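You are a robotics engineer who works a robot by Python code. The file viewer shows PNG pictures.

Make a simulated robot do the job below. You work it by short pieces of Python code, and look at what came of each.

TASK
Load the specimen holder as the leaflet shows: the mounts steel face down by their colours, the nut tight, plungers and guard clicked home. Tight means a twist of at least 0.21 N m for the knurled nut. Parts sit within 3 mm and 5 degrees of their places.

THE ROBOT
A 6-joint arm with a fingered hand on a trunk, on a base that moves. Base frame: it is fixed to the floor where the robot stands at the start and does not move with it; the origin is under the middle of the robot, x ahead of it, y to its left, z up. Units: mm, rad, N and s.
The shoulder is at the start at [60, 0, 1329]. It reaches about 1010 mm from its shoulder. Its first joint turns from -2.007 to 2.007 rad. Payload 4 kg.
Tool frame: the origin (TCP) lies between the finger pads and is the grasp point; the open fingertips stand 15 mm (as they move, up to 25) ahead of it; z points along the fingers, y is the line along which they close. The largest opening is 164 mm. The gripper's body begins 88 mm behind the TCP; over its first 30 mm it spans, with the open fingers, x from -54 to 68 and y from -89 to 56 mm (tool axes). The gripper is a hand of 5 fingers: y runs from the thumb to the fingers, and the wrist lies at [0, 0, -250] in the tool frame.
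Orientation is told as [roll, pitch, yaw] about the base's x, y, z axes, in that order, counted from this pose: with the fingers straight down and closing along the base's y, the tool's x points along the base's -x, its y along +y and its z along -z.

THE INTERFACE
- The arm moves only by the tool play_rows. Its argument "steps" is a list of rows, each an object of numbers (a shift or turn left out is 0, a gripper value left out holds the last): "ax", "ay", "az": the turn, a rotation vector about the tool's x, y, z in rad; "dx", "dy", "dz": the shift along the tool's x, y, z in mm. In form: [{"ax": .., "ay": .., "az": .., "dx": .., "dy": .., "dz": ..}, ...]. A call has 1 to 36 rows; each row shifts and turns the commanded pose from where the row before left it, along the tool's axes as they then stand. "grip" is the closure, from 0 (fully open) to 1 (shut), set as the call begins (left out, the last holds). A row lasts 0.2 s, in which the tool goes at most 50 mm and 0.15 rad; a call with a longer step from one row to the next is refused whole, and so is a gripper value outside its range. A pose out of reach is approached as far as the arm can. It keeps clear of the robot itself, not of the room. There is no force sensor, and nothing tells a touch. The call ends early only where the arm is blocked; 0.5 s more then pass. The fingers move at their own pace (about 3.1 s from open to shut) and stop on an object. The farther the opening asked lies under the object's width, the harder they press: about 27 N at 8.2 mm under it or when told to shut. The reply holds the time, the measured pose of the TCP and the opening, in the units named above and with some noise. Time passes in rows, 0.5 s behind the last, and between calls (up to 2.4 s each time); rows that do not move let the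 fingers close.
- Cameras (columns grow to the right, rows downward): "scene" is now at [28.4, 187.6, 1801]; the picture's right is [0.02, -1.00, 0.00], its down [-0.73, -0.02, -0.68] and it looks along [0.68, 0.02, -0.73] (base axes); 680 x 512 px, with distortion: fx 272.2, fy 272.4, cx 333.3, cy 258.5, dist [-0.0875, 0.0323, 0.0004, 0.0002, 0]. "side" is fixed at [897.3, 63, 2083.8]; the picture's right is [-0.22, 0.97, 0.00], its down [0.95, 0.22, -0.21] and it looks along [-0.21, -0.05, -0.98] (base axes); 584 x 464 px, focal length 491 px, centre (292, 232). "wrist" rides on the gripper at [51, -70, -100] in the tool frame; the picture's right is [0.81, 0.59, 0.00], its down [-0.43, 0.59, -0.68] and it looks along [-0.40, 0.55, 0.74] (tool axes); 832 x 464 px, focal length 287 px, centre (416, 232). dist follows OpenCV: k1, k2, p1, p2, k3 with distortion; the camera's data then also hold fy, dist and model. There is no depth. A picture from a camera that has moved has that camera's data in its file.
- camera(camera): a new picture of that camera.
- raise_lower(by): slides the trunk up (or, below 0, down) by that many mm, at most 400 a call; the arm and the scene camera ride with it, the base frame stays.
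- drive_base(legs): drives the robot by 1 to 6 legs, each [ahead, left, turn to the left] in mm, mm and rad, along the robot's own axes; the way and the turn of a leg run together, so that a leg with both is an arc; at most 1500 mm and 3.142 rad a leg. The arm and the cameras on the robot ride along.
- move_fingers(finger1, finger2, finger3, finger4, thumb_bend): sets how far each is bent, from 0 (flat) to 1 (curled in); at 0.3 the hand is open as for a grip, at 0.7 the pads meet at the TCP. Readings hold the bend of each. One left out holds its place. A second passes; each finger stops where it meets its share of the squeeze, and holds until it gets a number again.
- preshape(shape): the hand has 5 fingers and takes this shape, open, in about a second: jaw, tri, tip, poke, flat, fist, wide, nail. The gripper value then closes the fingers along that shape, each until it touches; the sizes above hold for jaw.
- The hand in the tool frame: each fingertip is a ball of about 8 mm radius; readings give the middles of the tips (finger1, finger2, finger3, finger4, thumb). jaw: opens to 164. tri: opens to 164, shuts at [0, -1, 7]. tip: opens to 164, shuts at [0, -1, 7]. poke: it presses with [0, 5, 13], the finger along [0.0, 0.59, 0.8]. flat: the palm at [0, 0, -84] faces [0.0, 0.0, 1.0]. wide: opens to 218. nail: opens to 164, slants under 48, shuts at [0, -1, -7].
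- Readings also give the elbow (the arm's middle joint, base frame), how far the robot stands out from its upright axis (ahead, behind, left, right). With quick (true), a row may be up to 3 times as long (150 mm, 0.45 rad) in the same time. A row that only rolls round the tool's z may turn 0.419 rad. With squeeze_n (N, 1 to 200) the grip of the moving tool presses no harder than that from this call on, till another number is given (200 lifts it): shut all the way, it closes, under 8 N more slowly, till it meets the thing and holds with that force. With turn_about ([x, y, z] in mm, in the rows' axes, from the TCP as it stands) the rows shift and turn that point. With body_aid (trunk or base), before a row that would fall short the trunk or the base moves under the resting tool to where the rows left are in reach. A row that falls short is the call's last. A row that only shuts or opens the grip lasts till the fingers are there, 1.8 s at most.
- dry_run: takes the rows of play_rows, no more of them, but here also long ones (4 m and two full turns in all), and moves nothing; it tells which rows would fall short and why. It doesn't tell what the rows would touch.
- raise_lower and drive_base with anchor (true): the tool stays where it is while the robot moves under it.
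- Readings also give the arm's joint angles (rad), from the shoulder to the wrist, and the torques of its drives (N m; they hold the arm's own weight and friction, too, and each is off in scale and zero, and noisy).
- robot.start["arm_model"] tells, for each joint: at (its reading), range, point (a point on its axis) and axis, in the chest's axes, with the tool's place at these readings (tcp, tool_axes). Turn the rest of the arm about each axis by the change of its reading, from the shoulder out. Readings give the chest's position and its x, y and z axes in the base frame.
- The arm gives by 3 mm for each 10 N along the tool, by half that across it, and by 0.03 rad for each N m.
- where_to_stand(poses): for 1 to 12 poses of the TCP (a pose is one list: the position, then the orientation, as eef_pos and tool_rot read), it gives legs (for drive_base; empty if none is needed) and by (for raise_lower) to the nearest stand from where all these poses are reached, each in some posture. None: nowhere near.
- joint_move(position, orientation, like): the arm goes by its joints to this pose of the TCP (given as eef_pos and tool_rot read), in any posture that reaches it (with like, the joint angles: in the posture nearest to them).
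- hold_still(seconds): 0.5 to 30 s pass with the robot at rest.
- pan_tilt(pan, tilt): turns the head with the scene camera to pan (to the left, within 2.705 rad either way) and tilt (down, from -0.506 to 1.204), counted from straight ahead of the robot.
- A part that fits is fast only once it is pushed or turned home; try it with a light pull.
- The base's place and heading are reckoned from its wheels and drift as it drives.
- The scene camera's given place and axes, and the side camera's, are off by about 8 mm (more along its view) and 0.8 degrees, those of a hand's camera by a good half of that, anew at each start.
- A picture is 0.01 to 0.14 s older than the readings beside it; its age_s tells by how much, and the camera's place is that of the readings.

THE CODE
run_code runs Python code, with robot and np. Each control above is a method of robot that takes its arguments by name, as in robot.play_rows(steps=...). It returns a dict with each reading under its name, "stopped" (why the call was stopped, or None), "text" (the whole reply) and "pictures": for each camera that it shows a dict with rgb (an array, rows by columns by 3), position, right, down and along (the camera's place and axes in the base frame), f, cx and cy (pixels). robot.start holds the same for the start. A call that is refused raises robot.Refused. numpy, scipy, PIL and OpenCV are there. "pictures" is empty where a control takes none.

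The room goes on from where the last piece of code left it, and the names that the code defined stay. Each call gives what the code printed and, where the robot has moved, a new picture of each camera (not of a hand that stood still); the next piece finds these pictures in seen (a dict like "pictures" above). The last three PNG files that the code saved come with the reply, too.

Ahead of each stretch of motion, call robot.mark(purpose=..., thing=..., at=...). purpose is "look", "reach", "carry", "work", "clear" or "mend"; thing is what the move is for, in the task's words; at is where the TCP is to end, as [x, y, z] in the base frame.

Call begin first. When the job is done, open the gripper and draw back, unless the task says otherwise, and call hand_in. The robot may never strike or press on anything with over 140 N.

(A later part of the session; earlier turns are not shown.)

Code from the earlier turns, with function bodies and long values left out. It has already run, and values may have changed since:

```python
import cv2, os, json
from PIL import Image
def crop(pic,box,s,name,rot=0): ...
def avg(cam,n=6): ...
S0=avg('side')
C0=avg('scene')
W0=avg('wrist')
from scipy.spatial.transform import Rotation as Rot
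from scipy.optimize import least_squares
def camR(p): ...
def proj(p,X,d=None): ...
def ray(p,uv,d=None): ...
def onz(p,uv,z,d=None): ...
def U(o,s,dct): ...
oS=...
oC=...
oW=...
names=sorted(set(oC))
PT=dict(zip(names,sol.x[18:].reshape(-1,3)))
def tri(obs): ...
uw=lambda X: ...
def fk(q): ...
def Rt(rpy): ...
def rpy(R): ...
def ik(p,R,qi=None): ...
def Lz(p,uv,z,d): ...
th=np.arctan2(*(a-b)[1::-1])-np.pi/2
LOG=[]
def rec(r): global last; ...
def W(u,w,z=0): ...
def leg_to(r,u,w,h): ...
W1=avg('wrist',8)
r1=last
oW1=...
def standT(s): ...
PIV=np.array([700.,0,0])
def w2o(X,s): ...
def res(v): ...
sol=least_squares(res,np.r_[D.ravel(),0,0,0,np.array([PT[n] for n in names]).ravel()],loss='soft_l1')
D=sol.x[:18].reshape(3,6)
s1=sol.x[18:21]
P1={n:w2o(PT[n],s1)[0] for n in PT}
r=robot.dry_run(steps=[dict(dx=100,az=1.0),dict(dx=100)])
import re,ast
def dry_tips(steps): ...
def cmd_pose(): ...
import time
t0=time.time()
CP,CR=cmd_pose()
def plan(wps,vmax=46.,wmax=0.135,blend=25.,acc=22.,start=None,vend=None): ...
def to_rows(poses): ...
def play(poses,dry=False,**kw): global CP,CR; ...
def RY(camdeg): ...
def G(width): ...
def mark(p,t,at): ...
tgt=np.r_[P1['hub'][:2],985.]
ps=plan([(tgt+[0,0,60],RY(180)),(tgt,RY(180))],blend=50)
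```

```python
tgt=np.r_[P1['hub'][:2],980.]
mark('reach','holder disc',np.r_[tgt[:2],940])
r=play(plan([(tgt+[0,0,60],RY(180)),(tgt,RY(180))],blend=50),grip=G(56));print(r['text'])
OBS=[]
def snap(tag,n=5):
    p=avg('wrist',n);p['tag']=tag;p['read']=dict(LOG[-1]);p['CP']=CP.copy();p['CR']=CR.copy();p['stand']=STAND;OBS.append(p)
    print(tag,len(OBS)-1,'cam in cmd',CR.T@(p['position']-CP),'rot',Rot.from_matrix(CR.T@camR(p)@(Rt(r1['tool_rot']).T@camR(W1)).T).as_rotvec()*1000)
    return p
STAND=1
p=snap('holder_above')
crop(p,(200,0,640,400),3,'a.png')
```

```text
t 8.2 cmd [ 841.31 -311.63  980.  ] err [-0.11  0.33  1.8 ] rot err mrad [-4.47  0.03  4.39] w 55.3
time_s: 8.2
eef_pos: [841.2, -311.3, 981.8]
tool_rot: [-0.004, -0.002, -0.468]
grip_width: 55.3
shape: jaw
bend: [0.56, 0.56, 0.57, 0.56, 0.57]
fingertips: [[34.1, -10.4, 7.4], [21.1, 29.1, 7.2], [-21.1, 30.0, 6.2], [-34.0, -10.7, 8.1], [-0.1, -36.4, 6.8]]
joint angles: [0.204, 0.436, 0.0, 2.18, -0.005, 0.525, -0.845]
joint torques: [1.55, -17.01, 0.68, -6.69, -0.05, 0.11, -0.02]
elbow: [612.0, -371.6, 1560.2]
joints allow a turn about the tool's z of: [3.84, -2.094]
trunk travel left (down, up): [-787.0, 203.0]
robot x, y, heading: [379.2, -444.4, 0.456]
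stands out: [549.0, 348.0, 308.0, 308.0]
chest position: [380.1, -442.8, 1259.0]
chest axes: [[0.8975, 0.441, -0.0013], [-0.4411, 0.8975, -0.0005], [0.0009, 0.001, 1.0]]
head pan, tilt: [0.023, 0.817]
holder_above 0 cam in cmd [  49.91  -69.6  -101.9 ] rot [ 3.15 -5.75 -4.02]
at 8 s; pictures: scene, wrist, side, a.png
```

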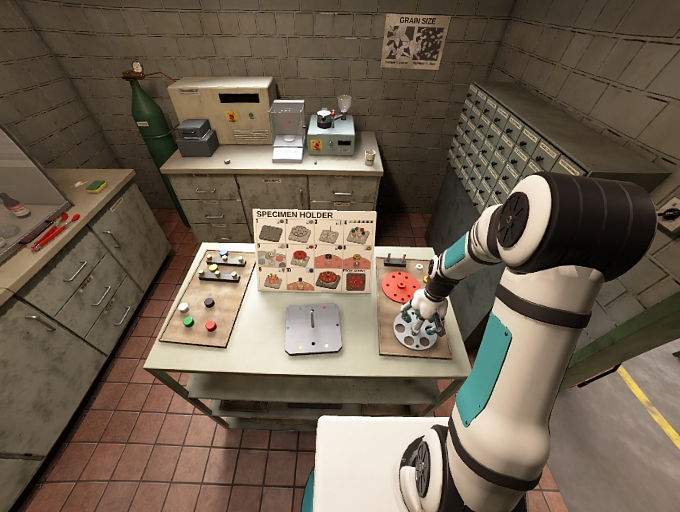

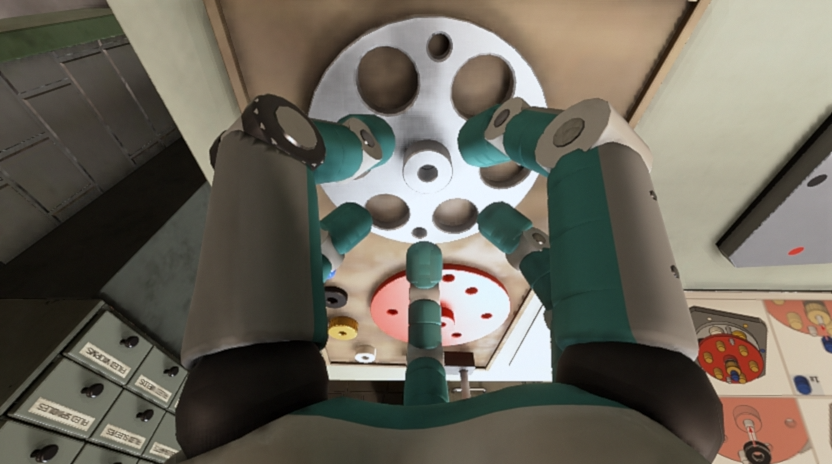

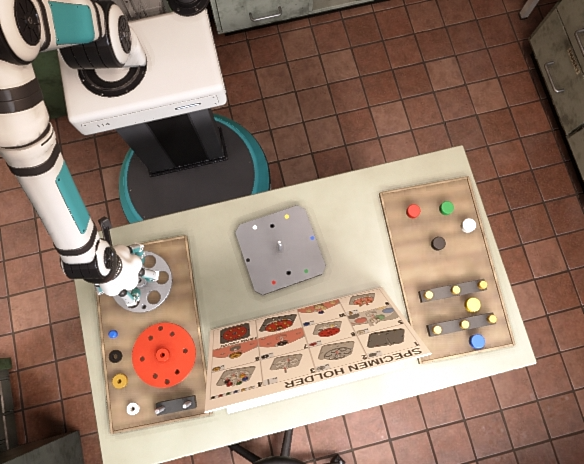

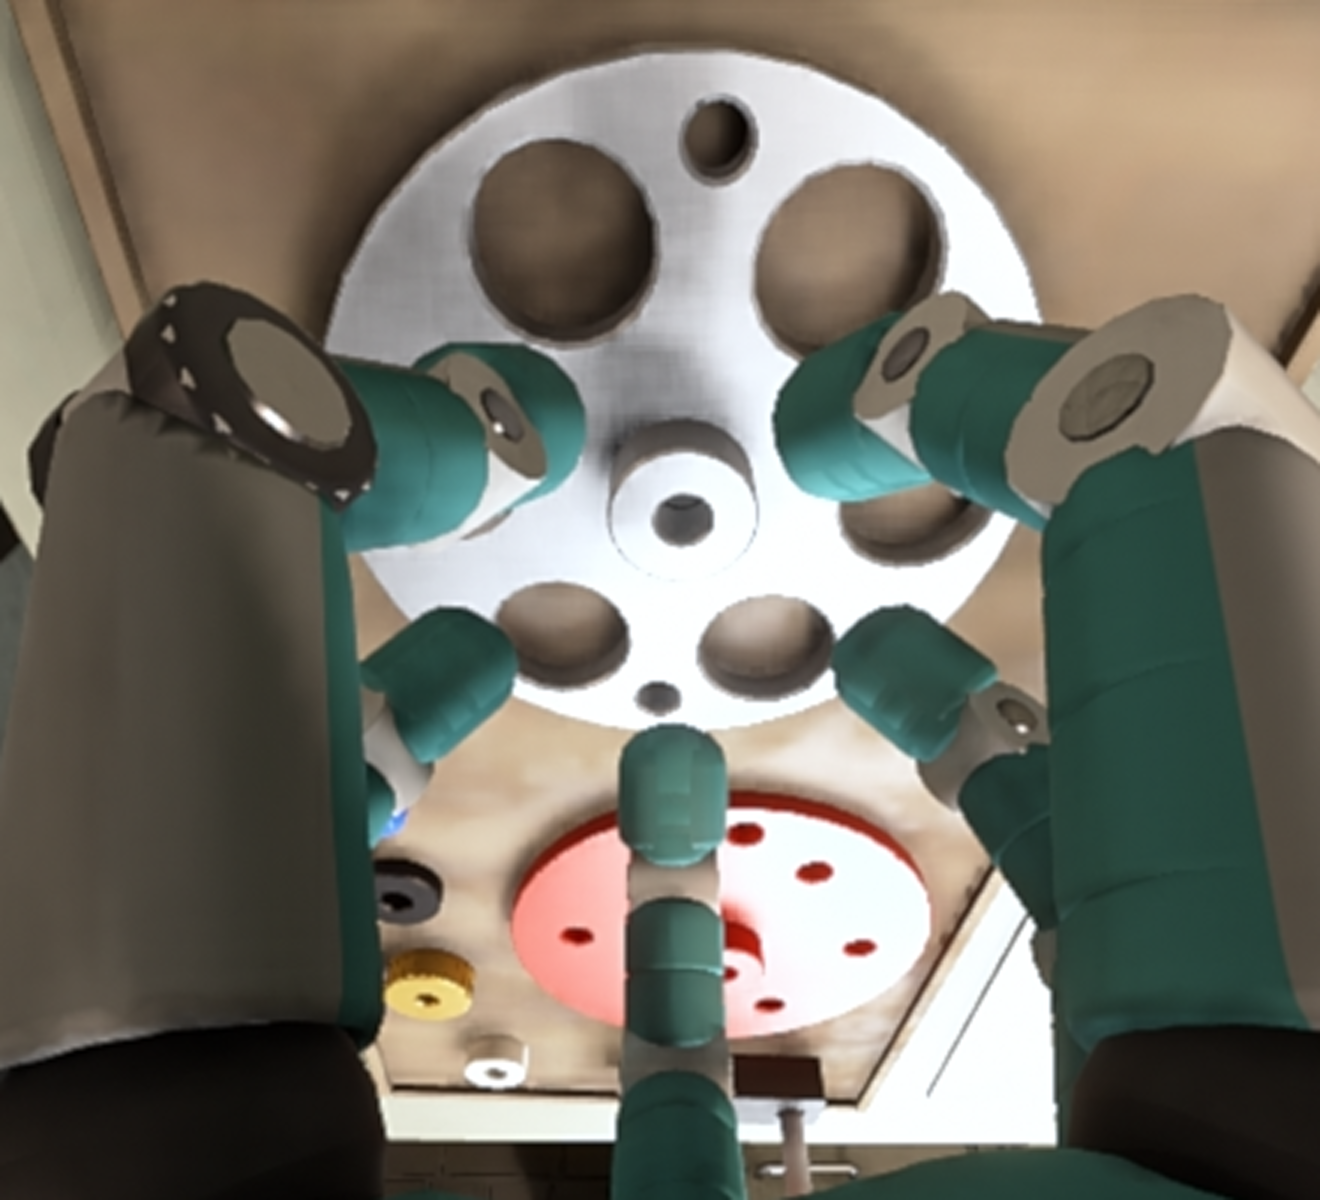

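```python
from scipy.ndimage import map_coordinates,gaussian_filter
DW=D[2].copy()
def campose(p,d):
    R=camR(p);c=np.array(p['position'],float)
    return c+R@d[:3],R@Rot.from_rotvec(d[3:6]).as_matrix()
def circ(C,r,a,Rm=None):
    L=np.stack([r*np.cos(a),r*np.sin(a),0*a],1)
    if Rm is not None: L=L@Rm.T
    return np.asarray(C)+L
def prep(p):
    if 'f32' not in p:
        p['f32']=gaussian_filter(p['rgb'].astype(np.float32),(0.6,0.6,0))
        im=p['rgb'].astype(int)
        m=(im[...,1]-im[...,0]>18)&(im[...,2]-im[...,0]>12)&(im[...,1]>=im[...,2]-6)&(im[...,1]<1.45*im[...,2]+8)
        p['teal']=cv2.dilate(m.astype(np.uint8),np.ones((5,5),np.uint8))>0
    return p['f32']
def edge_search(p,uv,nrm,w,minc=6,sign=0,mask=None,ch=None):
    im=prep(p);ts=np.arange(-w-1,w+1.01,0.25)
    Q=uv[:,None,:]+nrm[:,None,:]*ts[None,:,None]
    V=np.stack([map_coordinates(im[...,c],[Q[...,1]-0.5,Q[...,0]-0.5],order=1,mode='nearest') for c in range(3)],-1)
    g=(V[:,4:]-V[:,:-4]);tt=ts[2:-2]
    if ch is not None: gm=g@np.array(ch,float);gm=np.abs(gm) if sign==0 else gm*sign
    elif sign: gm=g.mean(-1)*sign
    else: gm=np.linalg.norm(g,axis=-1)/1.73
    out=[]
    H,Wd=im.shape[:2]
    for i in range(len(uv)):
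        s=gm[i]*np.exp(-0.5*(tt/(1.3*w))**2);j=int(np.argmax(s))
        if j<2 or j>len(tt)-3 or gm[i,j]<minc: continue
        a,b,c=gm[i,j-2],gm[i,j],gm[i,j+2];den=a-2*b+c
        t=tt[j]+(0.5*0.5*(a-c)/den if den<-1e-6 else 0)
        q=uv[i]+nrm[i]*np.clip(t,-w-1,w+1)
        if not(2<q[0]<Wd-2 and 2<q[1]<H-2): continue
        if mask is not None and mask[int(q[1]),int(q[0])]: continue
        out.append(q)
    return np.array(out).reshape(-1,2)
def edges(p,C,r,d=None,w=3,arc=None,Rm=None,mask='auto',**kw):
    "edge points of a level circle; arc in degrees counted from the bearing towards the camera"
    d=DW if d is None else d
    c,_=campose(p,d);v=c-C
    if Rm is not None: v=Rm.T@v
    a0=np.arctan2(v[1],v[0])
    rp=r*p['f']/np.linalg.norm(c-C);n=int(np.clip(rp*4,16,200))
    a=np.linspace(-np.pi,np.pi,n,endpoint=False)
    if arc is not None:
        a=a[(np.abs(np.degrees(a))>=arc[0])&(np.abs(np.degrees(a))<=arc[1])]
    a=a+a0
    uv=proj(p,circ(C,r,a,Rm),d);t=proj(p,circ(C,r,a+0.01,Rm),d)-uv;t/=np.linalg.norm(t,axis=1)[:,None]
    nr=np.stack([t[:,1],-t[:,0]],1);o=proj(p,circ(C,r*1.05,a,Rm),d)-uv;nr*=np.sign((nr*o).sum(1))[:,None]
    prep(p)
    if isinstance(mask,str): mask=p['teal']|p.get('occ',False)
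    return edge_search(p,uv,nr,w,mask=mask,**kw)
def cres(p,pts,C,r,d=None,Rm=None):
    "pixel distance of edge points from the circle"
    d=DW if d is None else d
    if len(pts)==0: return np.zeros(0)
    c,R=campose(p,d)
    if Rm is not None: c=Rm.T@(c-C);R=Rm.T@R
    else: c=c-C
    def F(q):
        v=np.c_[(q[:,0]-p['cx'])/p['f'],(q[:,1]-p['cy'])/p['f'],np.ones(len(q))]@R.T
        X=c+v*(-c[2]/v[:,2])[:,None];return np.hypot(X[:,0],X[:,1])-r
    f=F(pts);gx=(F(pts+[0.1,0])-f)*10;gy=(F(pts+[0,0.1])-f)*10
    return f/np.hypot(gx,gy)
def show(p,box,s,name,circles=(),pts=(),d=None,marks=()):
    d=DW if d is None else d
    x0,y0,x1,y1=box
    im=cv2.resize(np.ascontiguousarray(p['rgb'][y0:y1,x0:x1]),None,fx=s,fy=s,interpolation=cv2.INTER_CUBIC)
    T=lambda q:((np.asarray(q)-[x0,y0])*s-0.5)
    for cc in circles:
        q=T(proj(p,circ(cc[0],cc[1],np.linspace(0,2*np.pi,90),cc[2] if len(cc)>2 else None),d))
        cv2.polylines(im,[np.round(q*16).astype(np.int32)],True,(255,0,255),1,cv2.LINE_AA,4)
    for P_ in pts:
        for q in T(np.reshape(P_,(-1,2))): cv2.circle(im,tuple(int(v) for v in np.round(q)),1,(0,255,0),-1)
    for X in marks:
        q=T(proj(p,X,d)[0]);cv2.drawMarker(im,tuple(int(v) for v in np.round(q)),(255,255,0),cv2.MARKER_CROSS,12,1)
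    Image.fromarray(im).save(name)
def occ(p,polys,o=(0,0),s=1):
    m=np.zeros(p['rgb'].shape[:2],np.uint8)
    for pl in polys: cv2.fillPoly(m,[np.round(np.array(pl)/s+o).astype(np.int32)],1)
    p['occ']=m>0
HD=dict(R=74.,rp=17.,Rp=50.,rh=6.,Rh=61.,rhub=15.,hh=15.,rb=6.)
def holder_c(x,h):
    C=np.array(x[:3]);a=x[3];e=lambda t,r:C+[r*np.cos(t),r*np.sin(t),0]
    L=[(C,h['R']),(C+[0,0,h['hh']],h['rhub']),(C+[0,0,h['hh']],h['rb'])]
    L+=[(e(a+k*np.pi,h['Rh']),h['rh']) for k in range(2)]
    L+=[(e(a+np.pi/6+k*np.pi/3,h['Rp']),h['rp']) for k in range(6)]
    return L
pa=OBS[0]
occ(pa,[[(0,440),(200,270),(330,345),(450,345),(590,400),(540,520),(345,560),(370,660),(440,760),(390,1030),(0,1200)],[(1320,420),(1230,290),(930,285),(770,400),(830,505),(960,500),(1045,535),(1045,740),(990,670),(910,760),(1060,930),(1320,1200)],[(615,730),(730,730),(745,1200),(610,1200)]],(200,0),3)
xh=np.r_[P1['hub'][:2],919.3,np.arctan2(*(P1['hh2']-P1['hh1'])[1::-1])]
show(pa,(280,0,580,280),4,'a.png',holder_c(xh,HD))
show(W1,(400,110,520,230),8,'b.png',holder_c(xh,HD))
```

```text
at 8 s; pictures: a.png, b.png
```

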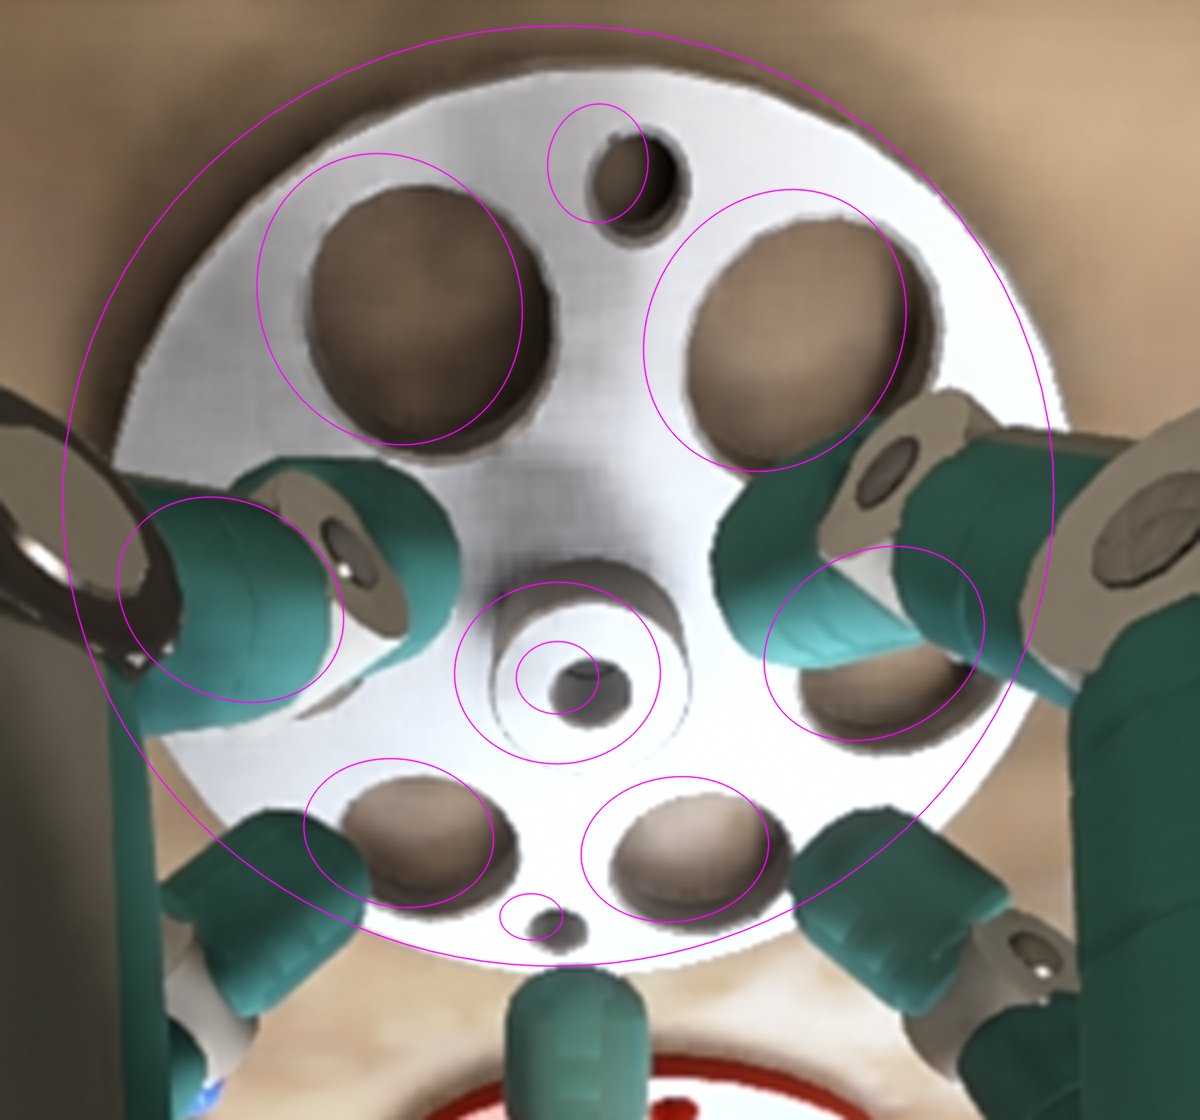

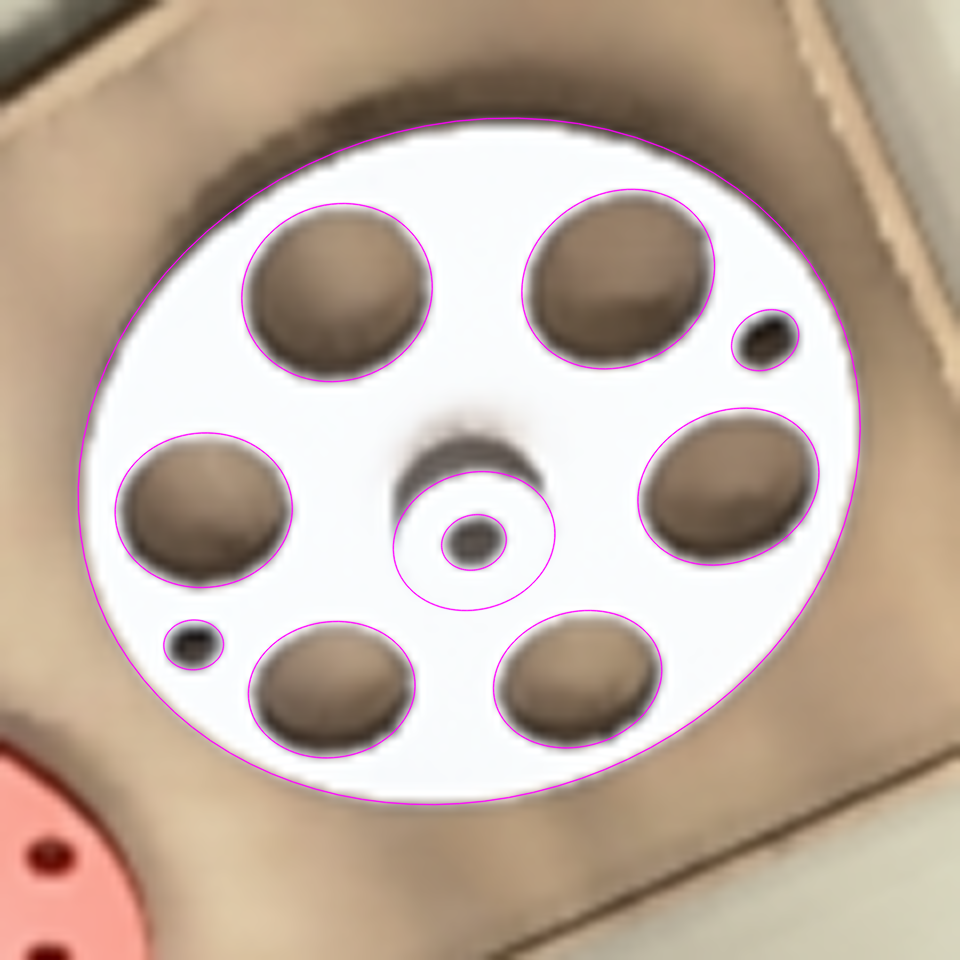

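```python
HK=list(HD)
def fit_holder_free(p,x,ws=(8,4,2.5,2),h=None,free_dims=False,Rm=None):
    h=dict(HD if h is None else h)
    for w in ws:
        E=[edges(p,C,r,w=w,sign=(-1 if i<2 else 1),minc=12,arc=((0,60) if i==1 else None)) if i!=1 else edges(p,C,r,w=w,sign=-1,minc=15,arc=(0,60)) for i,(C,r) in enumerate(holder_c(x,h))]
        def f(v):
            hh=dict(h)
            if free_dims:
                for k,val in zip([k for k in HK if k!='Rh'],v[4:]): hh[k]=val
            return np.concatenate([cres(p,e,C,r) for e,(C,r) in zip(E,holder_c(v,hh))])
        v0=np.r_[x,[h[k] for k in HK if k!='Rh']] if free_dims else x
        s=least_squares(f,v0,loss='cauchy',f_scale=max(0.4,w/4));x=s.x[:4]
        if free_dims: h.update(dict(zip([k for k in HK if k!='Rh'],s.x[4:])))
    return x,h,E,np.median(np.abs(s.fun))
xa=xh.copy();xa[:3]+=W(0,5,-3)
xa,ha,Ea,e=fit_holder_free(pa,xa,free_dims=True);print(xa,np.degrees(xa[3]),ha,e)
xb,hb,Eb,e=fit_holder_free(W1,xh,ws=(2,2),free_dims=True);print(xb,np.degrees(xb[3]),hb,e)
show(pa,(280,0,580,280),4,'a.png',holder_c(xa,ha),Ea)
ft=np.array(pa['read']['fingertips']);Rr=Rt(pa['read']['tool_rot']);pr=np.array(pa['read']['eef_pos'])
tips=pr+ft@Rr.T
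c,Rc=campose(pa,DW)
def ballc(X,r,c):
    n=(X-c)/np.linalg.norm(X-c);a=np.cross(n,[0,0,1.]);a/=np.linalg.norm(a);return (X,r,np.c_[a,np.cross(n,a),n])
show(pa,(300,80,560,320),5,'b.png',[ballc(X,8,c) for X in tips])
crop(pa,(700,130,832,290),6,'c.png')
```

```text
[ 841.47 -305.9   920.11    0.4 ] 23.024500806242564 {'R': np.float64(72.88051812775214), 'rp': np.float64(16.722683460285026), 'Rp': np.float64(50.025029268758075), 'rh': np.float64(5.920304985461801), 'Rh': 61.0, 'rhub': np.float64(14.478286762452576), 'hh': np.float64(14.036332213808262), 'rb': np.float64(5.930548041373629)} 0.2549680604330179
[ 841.1  -311.76  920.13    0.4 ] 22.964111865754234 {'R': np.float64(72.98201095766424), 'rp': np.float64(16.2141694779152), 'Rp': np.float64(49.97728133566816), 'rh': np.float64(4.896001523453843), 'Rh': 61.0, 'rhub': np.float64(14.783496788433498), 'hh': np.float64(14.280533929636034), 'rb': np.float64(5.068488524158759)} 0.11270944397285985
at 8 s; pictures: a.png, b.png, c.png
```

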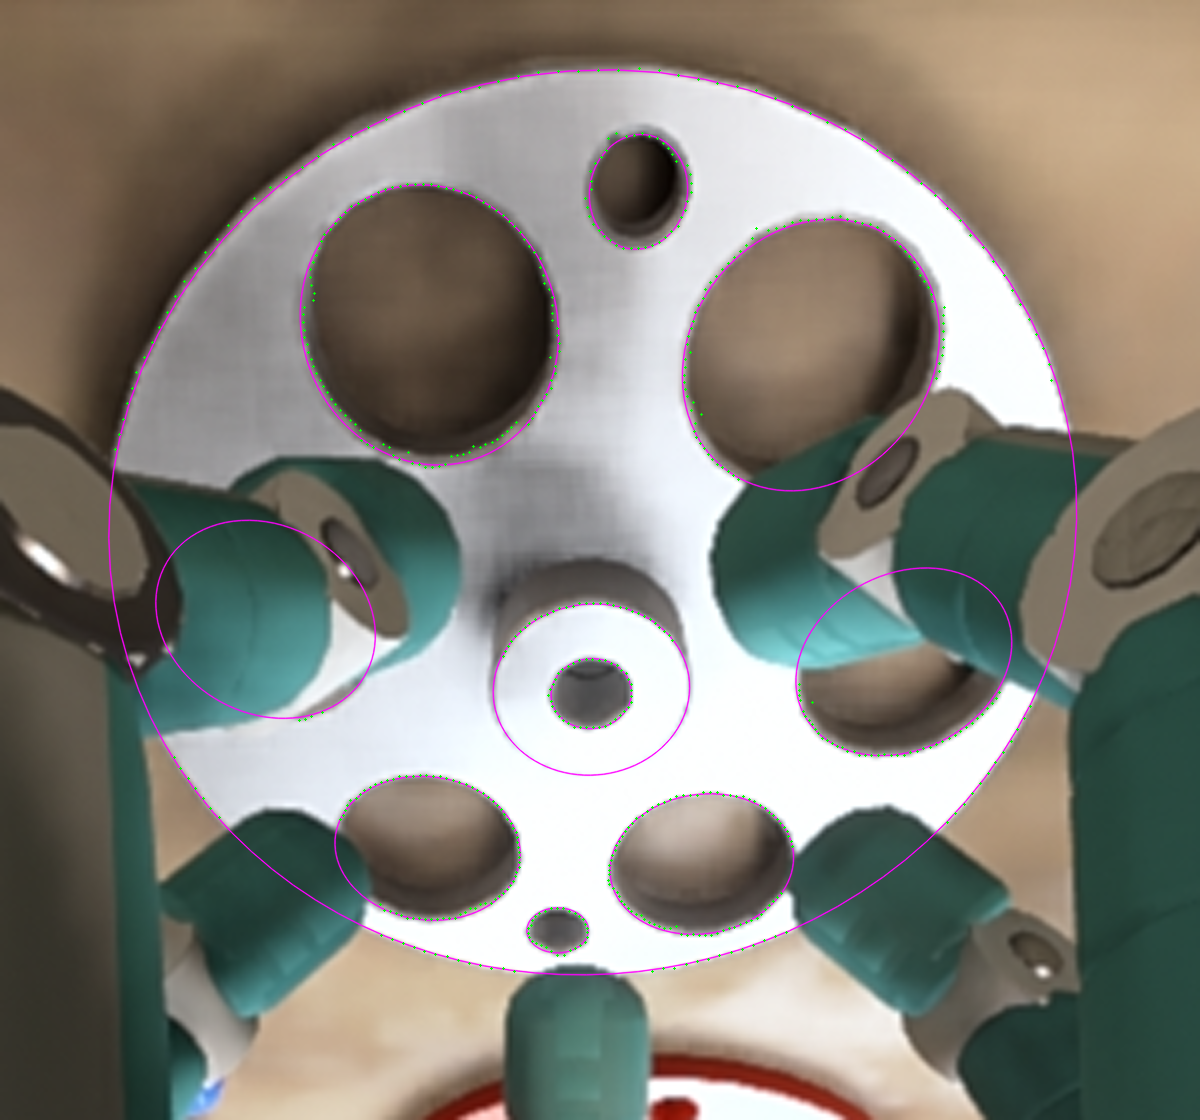

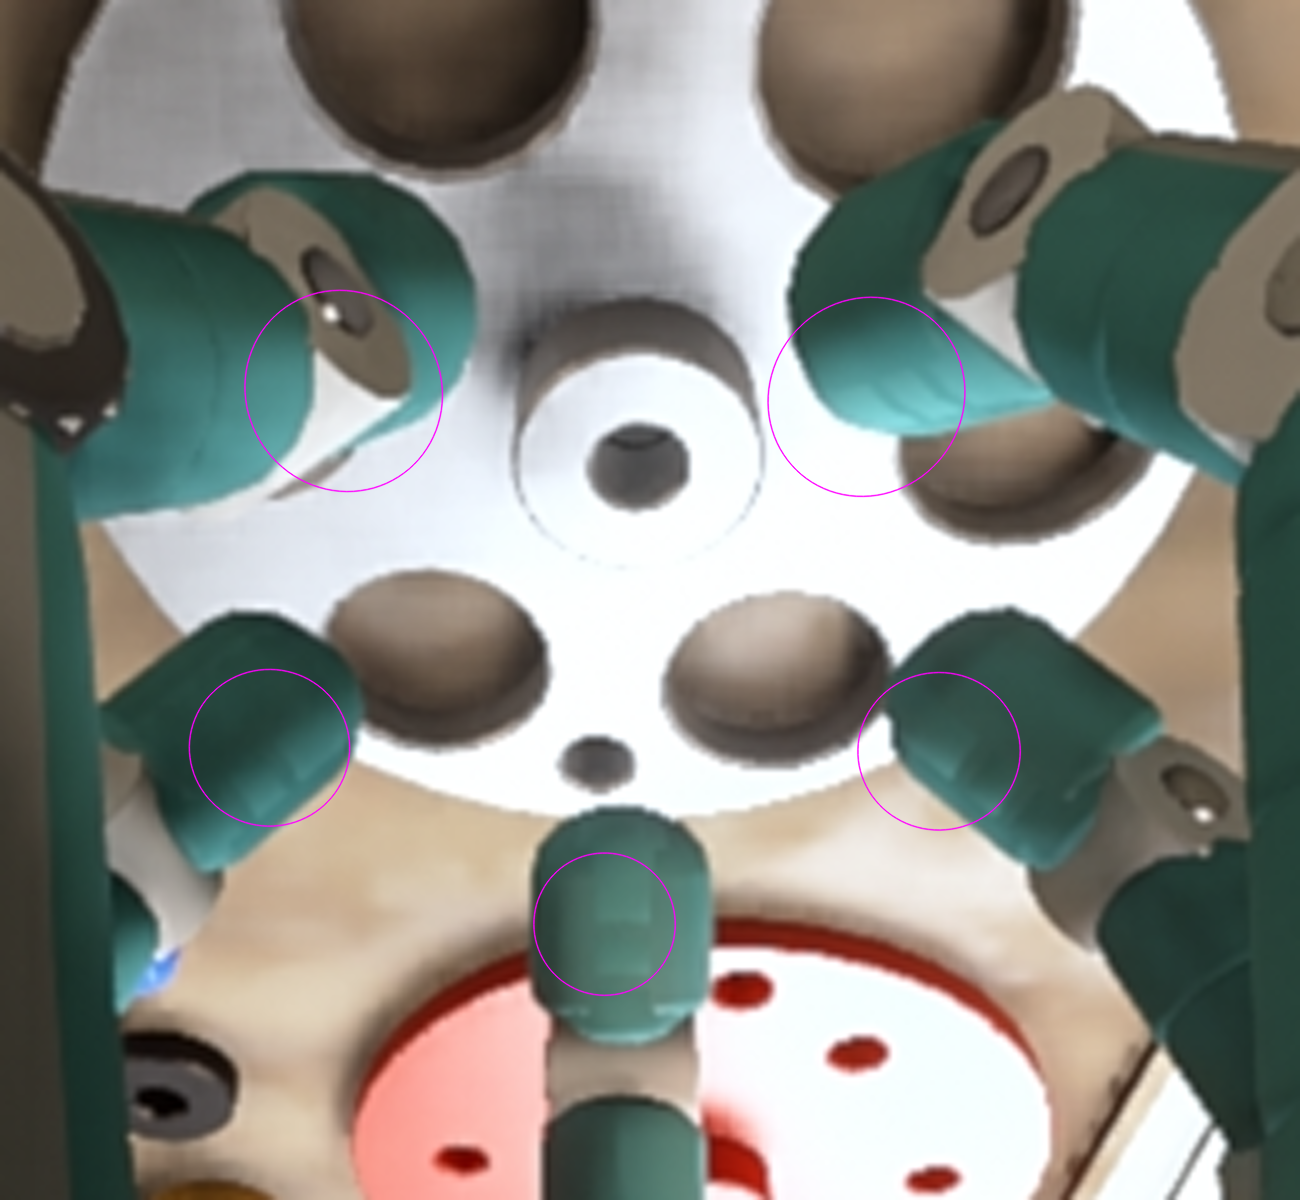

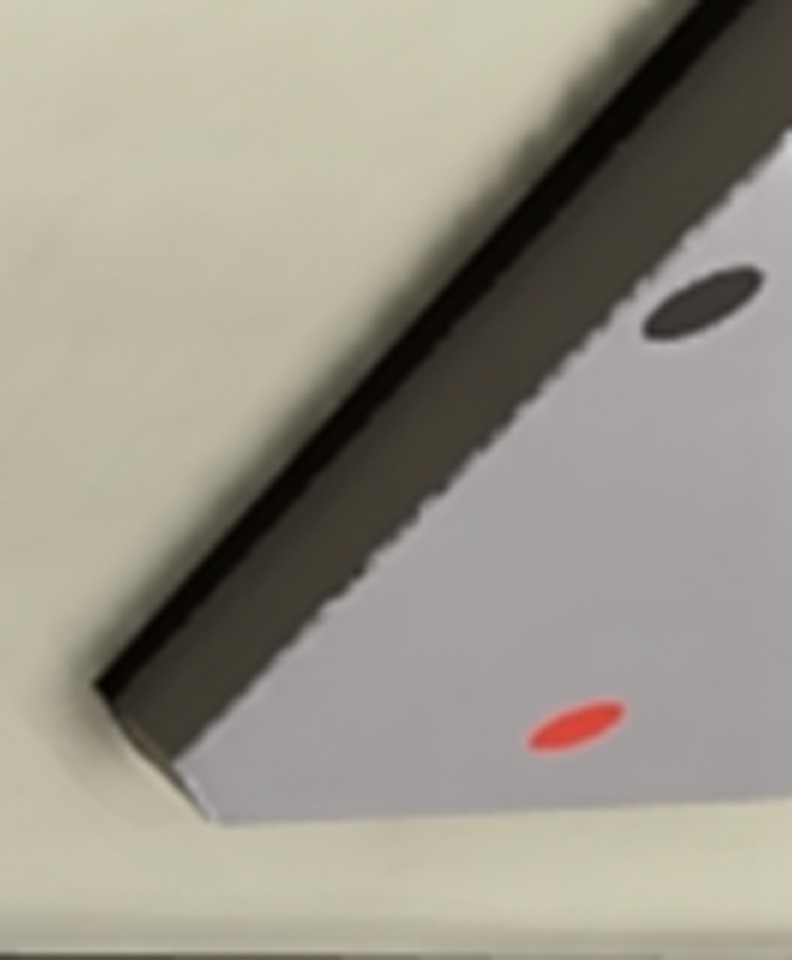

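```python
HD.update(R=73.,rp=16.8,Rp=50.,rh=5.95,rhub=14.7,hh=14.2,rb=5.95)
oA={**U((200,0),3,dict(rh1=(744,833),spc=(497,1072),nut=(428,998),wash=(397,902),rhub=(728,973))),**U((700,130),6,dict(dk=(703,303),dr=(577,727)))}
Ls=holder_c(xa,ha);Lb=holder_c(xb,hb)
HP=['hub','hh1','hh2']+['pk%d'%k for k in range(6)]
for n,i in zip(HP,[2,4,3,5,6,7,8,9,10]):
    oA[n]=tuple(proj(pa,Ls[i][0],DW)[0]);oW1[n]=tuple(proj(W1,Lb[i][0],DW)[0]);PT[n]=PT.get(n,Lb[i][0])
names2=names+HP[3:]
views=[(0,S0,oS,0),(1,C0,oC,0),(2,W0,oW,0),(2,W1,oW1,1),(2,pa,oA,1)]
def res(v):
    d=v[:18].reshape(3,6);s=v[18:21];nz=v[21:39].reshape(3,6);X=v[39:].reshape(-1,3);r=[]
    for j,(i,p,o,st) in enumerate(views):
        idx=[names2.index(n) for n in o];Y=X[idx]
        if st: Y=w2o(Y,s)
        dd=d[i]+(nz[j-2] if j>=2 else 0)
        sg=np.array([0.12 if(n in HP and st) else 0.35 for n in o])[:,None]
        r.append(((proj(p,Y,dd)-np.array(list(o.values())))/sg).ravel())
    for i in range(3):
        k=0.55 if i==2 else 1
        r.append(d[i,:3]/(8*k));r.append(d[i,3:]/(0.012*k));r.append(nz[i,:3]/0.5);r.append(nz[i,3:]/0.0015)
    for g in (['dw','dy','db','dg','dr','dk','hA','hB','studb'],['mr','mg','mw','mk','my','mb'],['p1','p2','p3','p4','p5','p6'],['tl1','tl2','tl3','tr1','tr3'],HP[1:],['rh1','rh2'],['pin1','pin2']):
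        z=X[[names2.index(n) for n in g],2];r.append((z-z.mean())/0.2)
    for a,b in (('stud','studb'),): r.append((X[names2.index(a),:2]-X[names2.index(b),:2])/0.3)
    return np.concatenate(r)
sol=least_squares(res,np.r_[D.ravel(),s1,np.zeros(18),np.array([PT[n] for n in names2]).ravel()],loss='soft_l1',x_scale='jac')
D=sol.x[:18].reshape(3,6);s1=sol.x[18:21];print(D[:,:3],np.degrees(D[:,3:]),s1[:2],np.degrees(s1[2]),sol.cost)
cov=np.linalg.inv(sol.jac.T@sol.jac);sd=np.sqrt(np.diag(cov));print('sd',sd[12:15],np.degrees(sd[15:18]))
nz=sol.x[21:39].reshape(3,6);print(nz[:,:3],nz[:,3:]*1000)
PT.update(dict(zip(names2,sol.x[39:].reshape(-1,3))))
P1={n:w2o(PT[n],s1)[0] for n in PT}
for n in ['hub','hh1','hh2','stud','hA','hB']: print(n,P1[n],uw(P1[n]))
DW=D[2].copy();c,Rc=campose(pa,DW)
show(pa,(300,80,560,320),5,'b.png',[ballc(X,8,c) for X in tips])
```

```text
[[ 7.15 -1.23 -2.11]
 [-4.51 -3.35  6.74]
 [-5.91  0.62  0.84]] [[-0.19  0.09  0.02]
 [-0.2   0.81 -0.72]
 [-0.33  0.06  0.02]] [1.69 1.2 ] 0.18883040576937404 35.11775032502114
sd [1.67 2.94 2.87] [0.12 0.22 0.24]
[[-0.01 -0.06  0.01]
 [ 0.03  0.11 -0.03]
 [-0.07 -0.04  0.03]] [[ 0.07  0.14  0.07]
 [-1.34  0.55 -0.69]
 [ 0.8  -0.66  0.62]]
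hub [ 846.05 -308.9   933.75] [ 615.16 -657.87  933.75]
hh1 [ 789.93 -332.74  919.53] [ 554.33 -653.78  919.53]
hh2 [ 902.29 -285.02  919.56] [ 676.12 -661.98  919.56]
stud [ 697.93   -3.19 1008.48] [ 621.17 -318.22 1008.48]
hA [646.38 -35.45 918.49] [ 560.61 -323.7   918.49]
hB [749.37  29.01 918.46] [ 681.61 -312.74  918.46]
at 8 s; pictures: b.png
```

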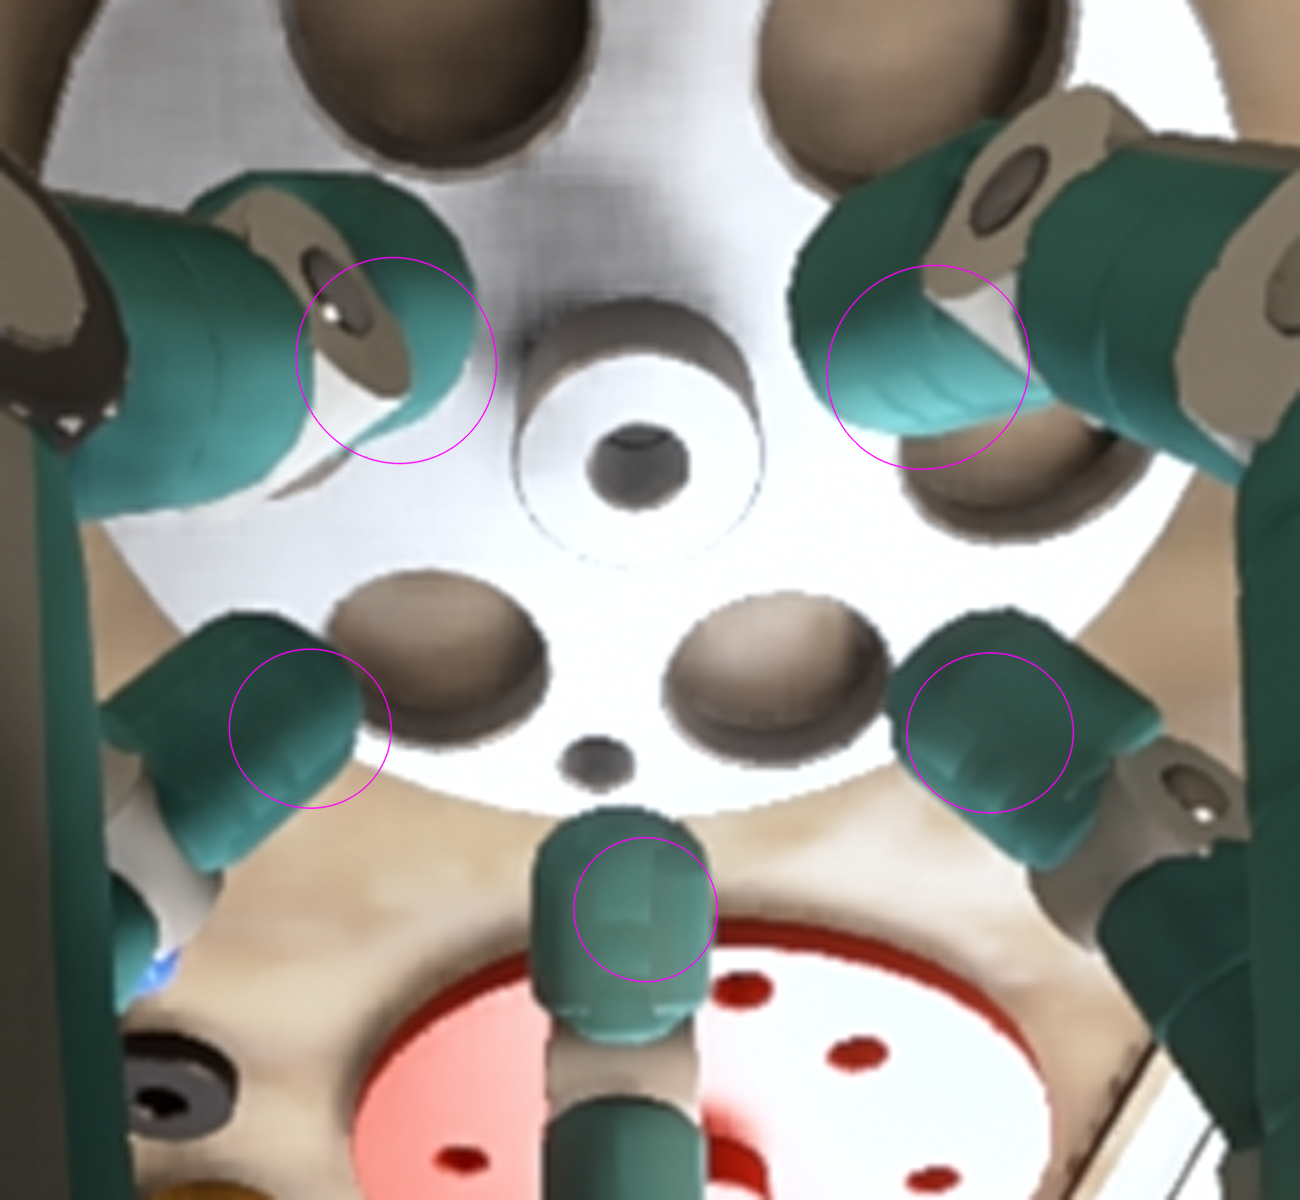

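```python
TCAM=np.array([49.9,-70.,-101.3]);RCAM=Rt(r1['tool_rot']).T@camR(W1)
# running estimate of the given mount
def mount_est():
    L=[(W0,robot.start),(W1,r1)]+[(p,p['read']) for p in OBS]
    t=[Rt(r['tool_rot']).T@(p['position']-np.array(r['eef_pos'])) for p,r in L]
    R=Rot.from_matrix([Rt(r['tool_rot']).T@camR(p) for p,r in L]);m=R.mean()
    return np.mean(t,0),m.as_matrix(),np.std(t,0),(R*m.inv()).as_rotvec().std(0)
TCAM,RCAM,a,b=mount_est();print(TCAM,a,b*1000)
PTOOL=dict(position=TCAM,right=RCAM[:,0],down=RCAM[:,1],along=RCAM[:,2],f=287.2,cx=416.,cy=232.)
im=pa['rgb'].astype(float)
teal=(im[...,1]-im[...,0])/(im[...,1]+im[...,0]+10)
from skimage import measure
```

```text
[  49.83  -70.07 -101.06] [0.06 0.08 0.92] [0.5  1.53 0.79]
Traceback (most recent call last):
  File "code17", line 13, in <module>
    from skimage import measure
ModuleNotFoundError: No module named 'skimage'
at 8 s; pictures: none, as the robot has not moved
```

```python
im=gaussian_filter(pa['rgb'].astype(float),(0.5,0.5,0))
big=cv2.resize(im.astype(np.float32),None,fx=5,fy=5,interpolation=cv2.INTER_CUBIC)[400:1600,1500:2800]
# hand-picked rough outlines (5x crop at 300,80), refined by the gradient
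rough={4:[(200,205),(245,175),(320,170),(385,185),(435,215),(465,260),(477,310),(465,365),(430,405)],
0:[(985,122),(930,147),(870,180),(820,225),(790,290),(800,350),(840,405),(900,435),(960,428),(1030,408)],
3:[(105,706),(160,662),(215,620),(270,612),(320,635),(355,675),(360,730),(335,775),(280,825),(225,868)],
1:[(1158,712),(1100,665),(1050,625),(1000,608),(945,622),(900,660),(887,705),(905,760),(960,808),(1030,862)],
2:[(533,980),(532,920),(533,870),(560,825),(620,805),(680,825),(708,870),(711,920),(711,980)]}
TE={}
for k,pl in rough.items():
    pl=np.array(pl)/5+[300,80];s=np.r_[0,np.cumsum(np.linalg.norm(np.diff(pl,axis=0),axis=1))];t=np.arange(1,s[-1]-1,1.)
    f=lambda t:np.c_[np.interp(t,s,pl[:,0]),np.interp(t,s,pl[:,1])]
    tg=f(t+2)-f(t-2);tg/=np.linalg.norm(tg,axis=1)[:,None]
    TE[k]=edge_search(pa,f(t),np.c_[tg[:,1],-tg[:,0]],1.5,minc=8)
ANG=np.radians([-18,54,126,198,270])
def tipres(v,d,ks=(0,1,2,3,4)):
    rho,z0,sl,rr,rc=v  # end point of a rounded cylinder: axis end (rho,z0), slant, radius, corner radius
    c,R=campose(PTOOL,d);out=[]
    for k in ks:
        e=np.array([np.cos(ANG[k]),np.sin(ANG[k]),0]);ax=-e*np.sin(sl)+np.array([0,0,np.cos(sl)])
        E=e*rho+[0,0,z0];q=TE[k]
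        V=np.c_[(q[:,0]-416)/287.2,(q[:,1]-232)/287.2,np.ones(len(q))]@R.T;V/=np.linalg.norm(V,axis=1)[:,None]
        t0=V@(E-c);ts=t0[:,None]+np.linspace(-28,16,177)[None]
        X=c+V[:,None]*ts[...,None]-E;h=X@ax;rad=np.linalg.norm(X-h[...,None]*ax,axis=-1)
        a=rad-(rr-rc);b=np.maximum(h,-h-14)
        sd=np.hypot(np.maximum(a,0),np.maximum(b,0))+np.minimum(np.maximum(a,b),0)-rc
        out.append(sd.min(1)/t0*287.2)
    return np.concatenate(out)
def f(v):
    d=np.r_[v[5:8],v[8:11]]
    return np.r_[tipres(v[:5],d)/0.5,(d[3:]-D[2,3:])/0.003,(d[:3]-D[2,:3])/4]
s=least_squares(f,np.r_[37,7,0.6,10,8,-3.7,4,0,D[2,3:]],loss='soft_l1',x_scale='jac')
print(s.x[:5],np.degrees(s.x[2]),s.x[5:8],np.degrees(s.x[8:]),np.median(np.abs(s.fun))*0.5)
print(np.sqrt(np.diag(np.linalg.inv(s.jac.T@s.jac))))
dt=s.x[5:];print('cam in tool',campose(PTOOL,dt)[0])
show(pa,(300,80,560,320),5,'b.png',[],list(TE.values()))
```

```text
[ 70.57 152.27   0.74  18.67  15.45] 42.15483540049095 [ -5.5  -87.14  -8.44] [-1.08 -0.46  0.17] 0.3079036645816115
[ 2.94 25.81  0.01  0.78  0.86  0.5  17.03 16.05  0.    0.    0.  ]
cam in tool [  86.48 -129.79  -48.29]
at 8 s; pictures: b.png
```

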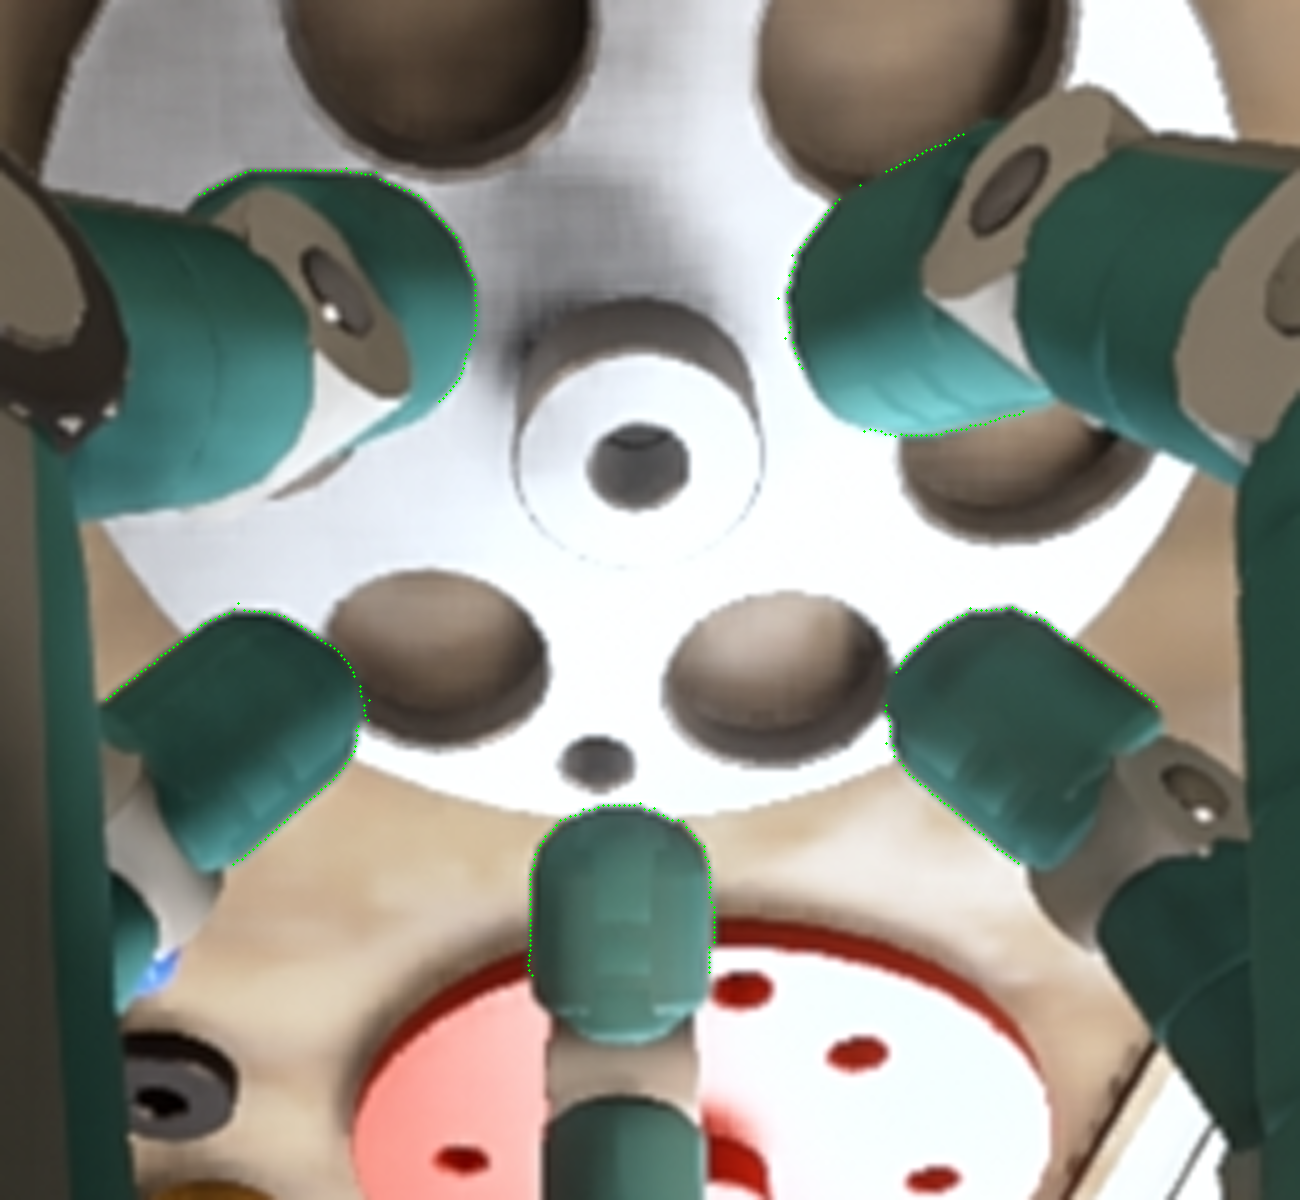

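```python
src=None
def tipres(v,d,ks=(0,1,2,3,4)):
    rho,z0,sl,rr,rc=v
    c,R=campose(PTOOL,d);out=[]
    for k in ks:
        e=np.array([np.cos(ANG[k]),np.sin(ANG[k]),0]);ax=-e*np.sin(sl)+np.array([0,0,np.cos(sl)])
        E=e*rho+[0,0,z0];q=TE[k]
        V=np.c_[(q[:,0]-416)/287.2,(q[:,1]-232)/287.2,np.ones(len(q))]@R.T;V/=np.linalg.norm(V,axis=1)[:,None]
        t0=V@(E-c);ts=t0[:,None]+np.linspace(-28,16,177)[None]
        X=c+V[:,None]*ts[...,None]-E;h=X@ax;rad=np.linalg.norm(X-h[...,None]*ax,axis=-1)
        a=rad-(rr-rc);b=np.maximum(h,-h-(16 if k in(0,4) else 30))
        sd=np.hypot(np.maximum(a,0),np.maximum(b,0))+np.minimum(np.maximum(a,b),0)-rc
        out.append(sd.min(1)/t0*287.2)
    return np.concatenate(out)
for ks in ((0,1,2,3,4),(0,1,2,3)):
  def f(v):
    d=np.r_[v[5],D[2,1:3],v[6:9]]
    return np.r_[tipres(v[:5],d,ks)/1.5,(d[3:]-D[2,3:])/0.002]
  s=least_squares(f,np.r_[37,7,0.6,10,8,-3.7,D[2,3:]],loss='soft_l1',x_scale='jac')
  print(s.x[:5],np.degrees(s.x[2]),s.x[5],np.degrees(s.x[6:]),np.median(np.abs(s.fun))*1.5)
  rho,z0,sl,rr,rc=s.x[:5]
  print('inner radius',rho-(rr-rc)*np.cos(sl)-rc,'lowest',z0+(rr-rc)*np.sin(sl)+rc,'cam',campose(PTOOL,np.r_[s.x[5],D[2,1:3],s.x[6:9]])[0])
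```

```text
[38.01 10.02  0.66  9.98  6.71] 37.552449616443795 -2.88450334594604 [-0.97 -0.34  0.28] 0.5210638088006276
inner radius 28.706474188983364 lowest 18.720856968338317 cam [  46.89  -70.93 -100.86]
[38.99 11.3   0.82 10.41  8.81] 46.857567557784655 -3.892416311496091 [-0.37 -0.    0.06] 0.22435877466147636
inner radius 29.092186326117414 lowest 21.269513500475718 cam [  46.08  -71.53 -100.85]
at 8 s; pictures: none, as the robot has not moved
```

```python
res0=res
def res1(v): return np.r_[res0(v),(v[12]+3.8+ (v[16]-0)*150)/0.3]
sol=least_squares(res1,sol.x,loss='soft_l1',x_scale='jac')
D=sol.x[:18].reshape(3,6);s1=sol.x[18:21];print(D[:,:3],np.degrees(D[:,3:]),s1[:2],np.degrees(s1[2]),sol.cost)
nz=sol.x[21:39].reshape(3,6);print(nz[:,:3],nz[:,3:]*1000)
PT.update(dict(zip(names2,sol.x[39:].reshape(-1,3))));P1={n:w2o(PT[n],s1)[0] for n in PT};DW=D[2].copy()
print('cam in tool',campose(PTOOL,DW)[0])
xa,_,Ea,e=fit_holder_free(pa,np.r_[P1['hub'][:2],P1['hh1'][2],xa[3]],ws=(3,2));print(xa,P1['hub'],P1['hh1'])
tgt=np.r_[xa[:2],xa[2]+16.0]
r=play(plan([(tgt,RY(180))],acc=12),grip=G(44))
p=snap('holder_grasp_pose');print(r['fingertips'])
crop(p,(270,60,580,340),4,'a.png')
```

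```text
[[ 7.99 -1.35 -3.85]
 [-7.74 -3.18  5.38]
 [-3.73  0.16  1.12]] [[-0.2   0.1   0.2 ]
 [-0.19  0.92 -0.58]
 [-0.36 -0.06  0.15]] [ 1.72 -0.72] 0.2056236864605235 36.08662637324786
[[-0.02 -0.04 -0.02]
 [-0.08  0.36  0.12]
 [-0.2  -0.29 -0.08]] [[-0.    0.17  0.  ]
 [-2.02 -0.03 -0.73]
 [ 1.27 -0.56  0.92]]
cam in tool [  46.3   -71.56 -100.34]
[ 845.28 -307.    919.2     0.4 ] [ 845.09 -307.37  932.8 ] [ 788.76 -331.07  918.53]
t 9.5 cmd [ 845.28 -307.    935.2 ] err [1.52 1.3  1.8 ] rot err mrad [-4.47  0.03  4.39] w 44.2
holder_grasp_pose 1 cam in cmd [  49.7   -67.73 -103.2 ] rot [ 3.   -6.37 -5.24]
[[26.9, -9.1, 6.3], [15.8, 22.1, 6.0], [-16.9, 23.5, 6.1], [-25.9, -8.8, 6.3], [-0.1, -27.8, 6.1]]
at 9 s; pictures: scene, wrist, side, a.png
```

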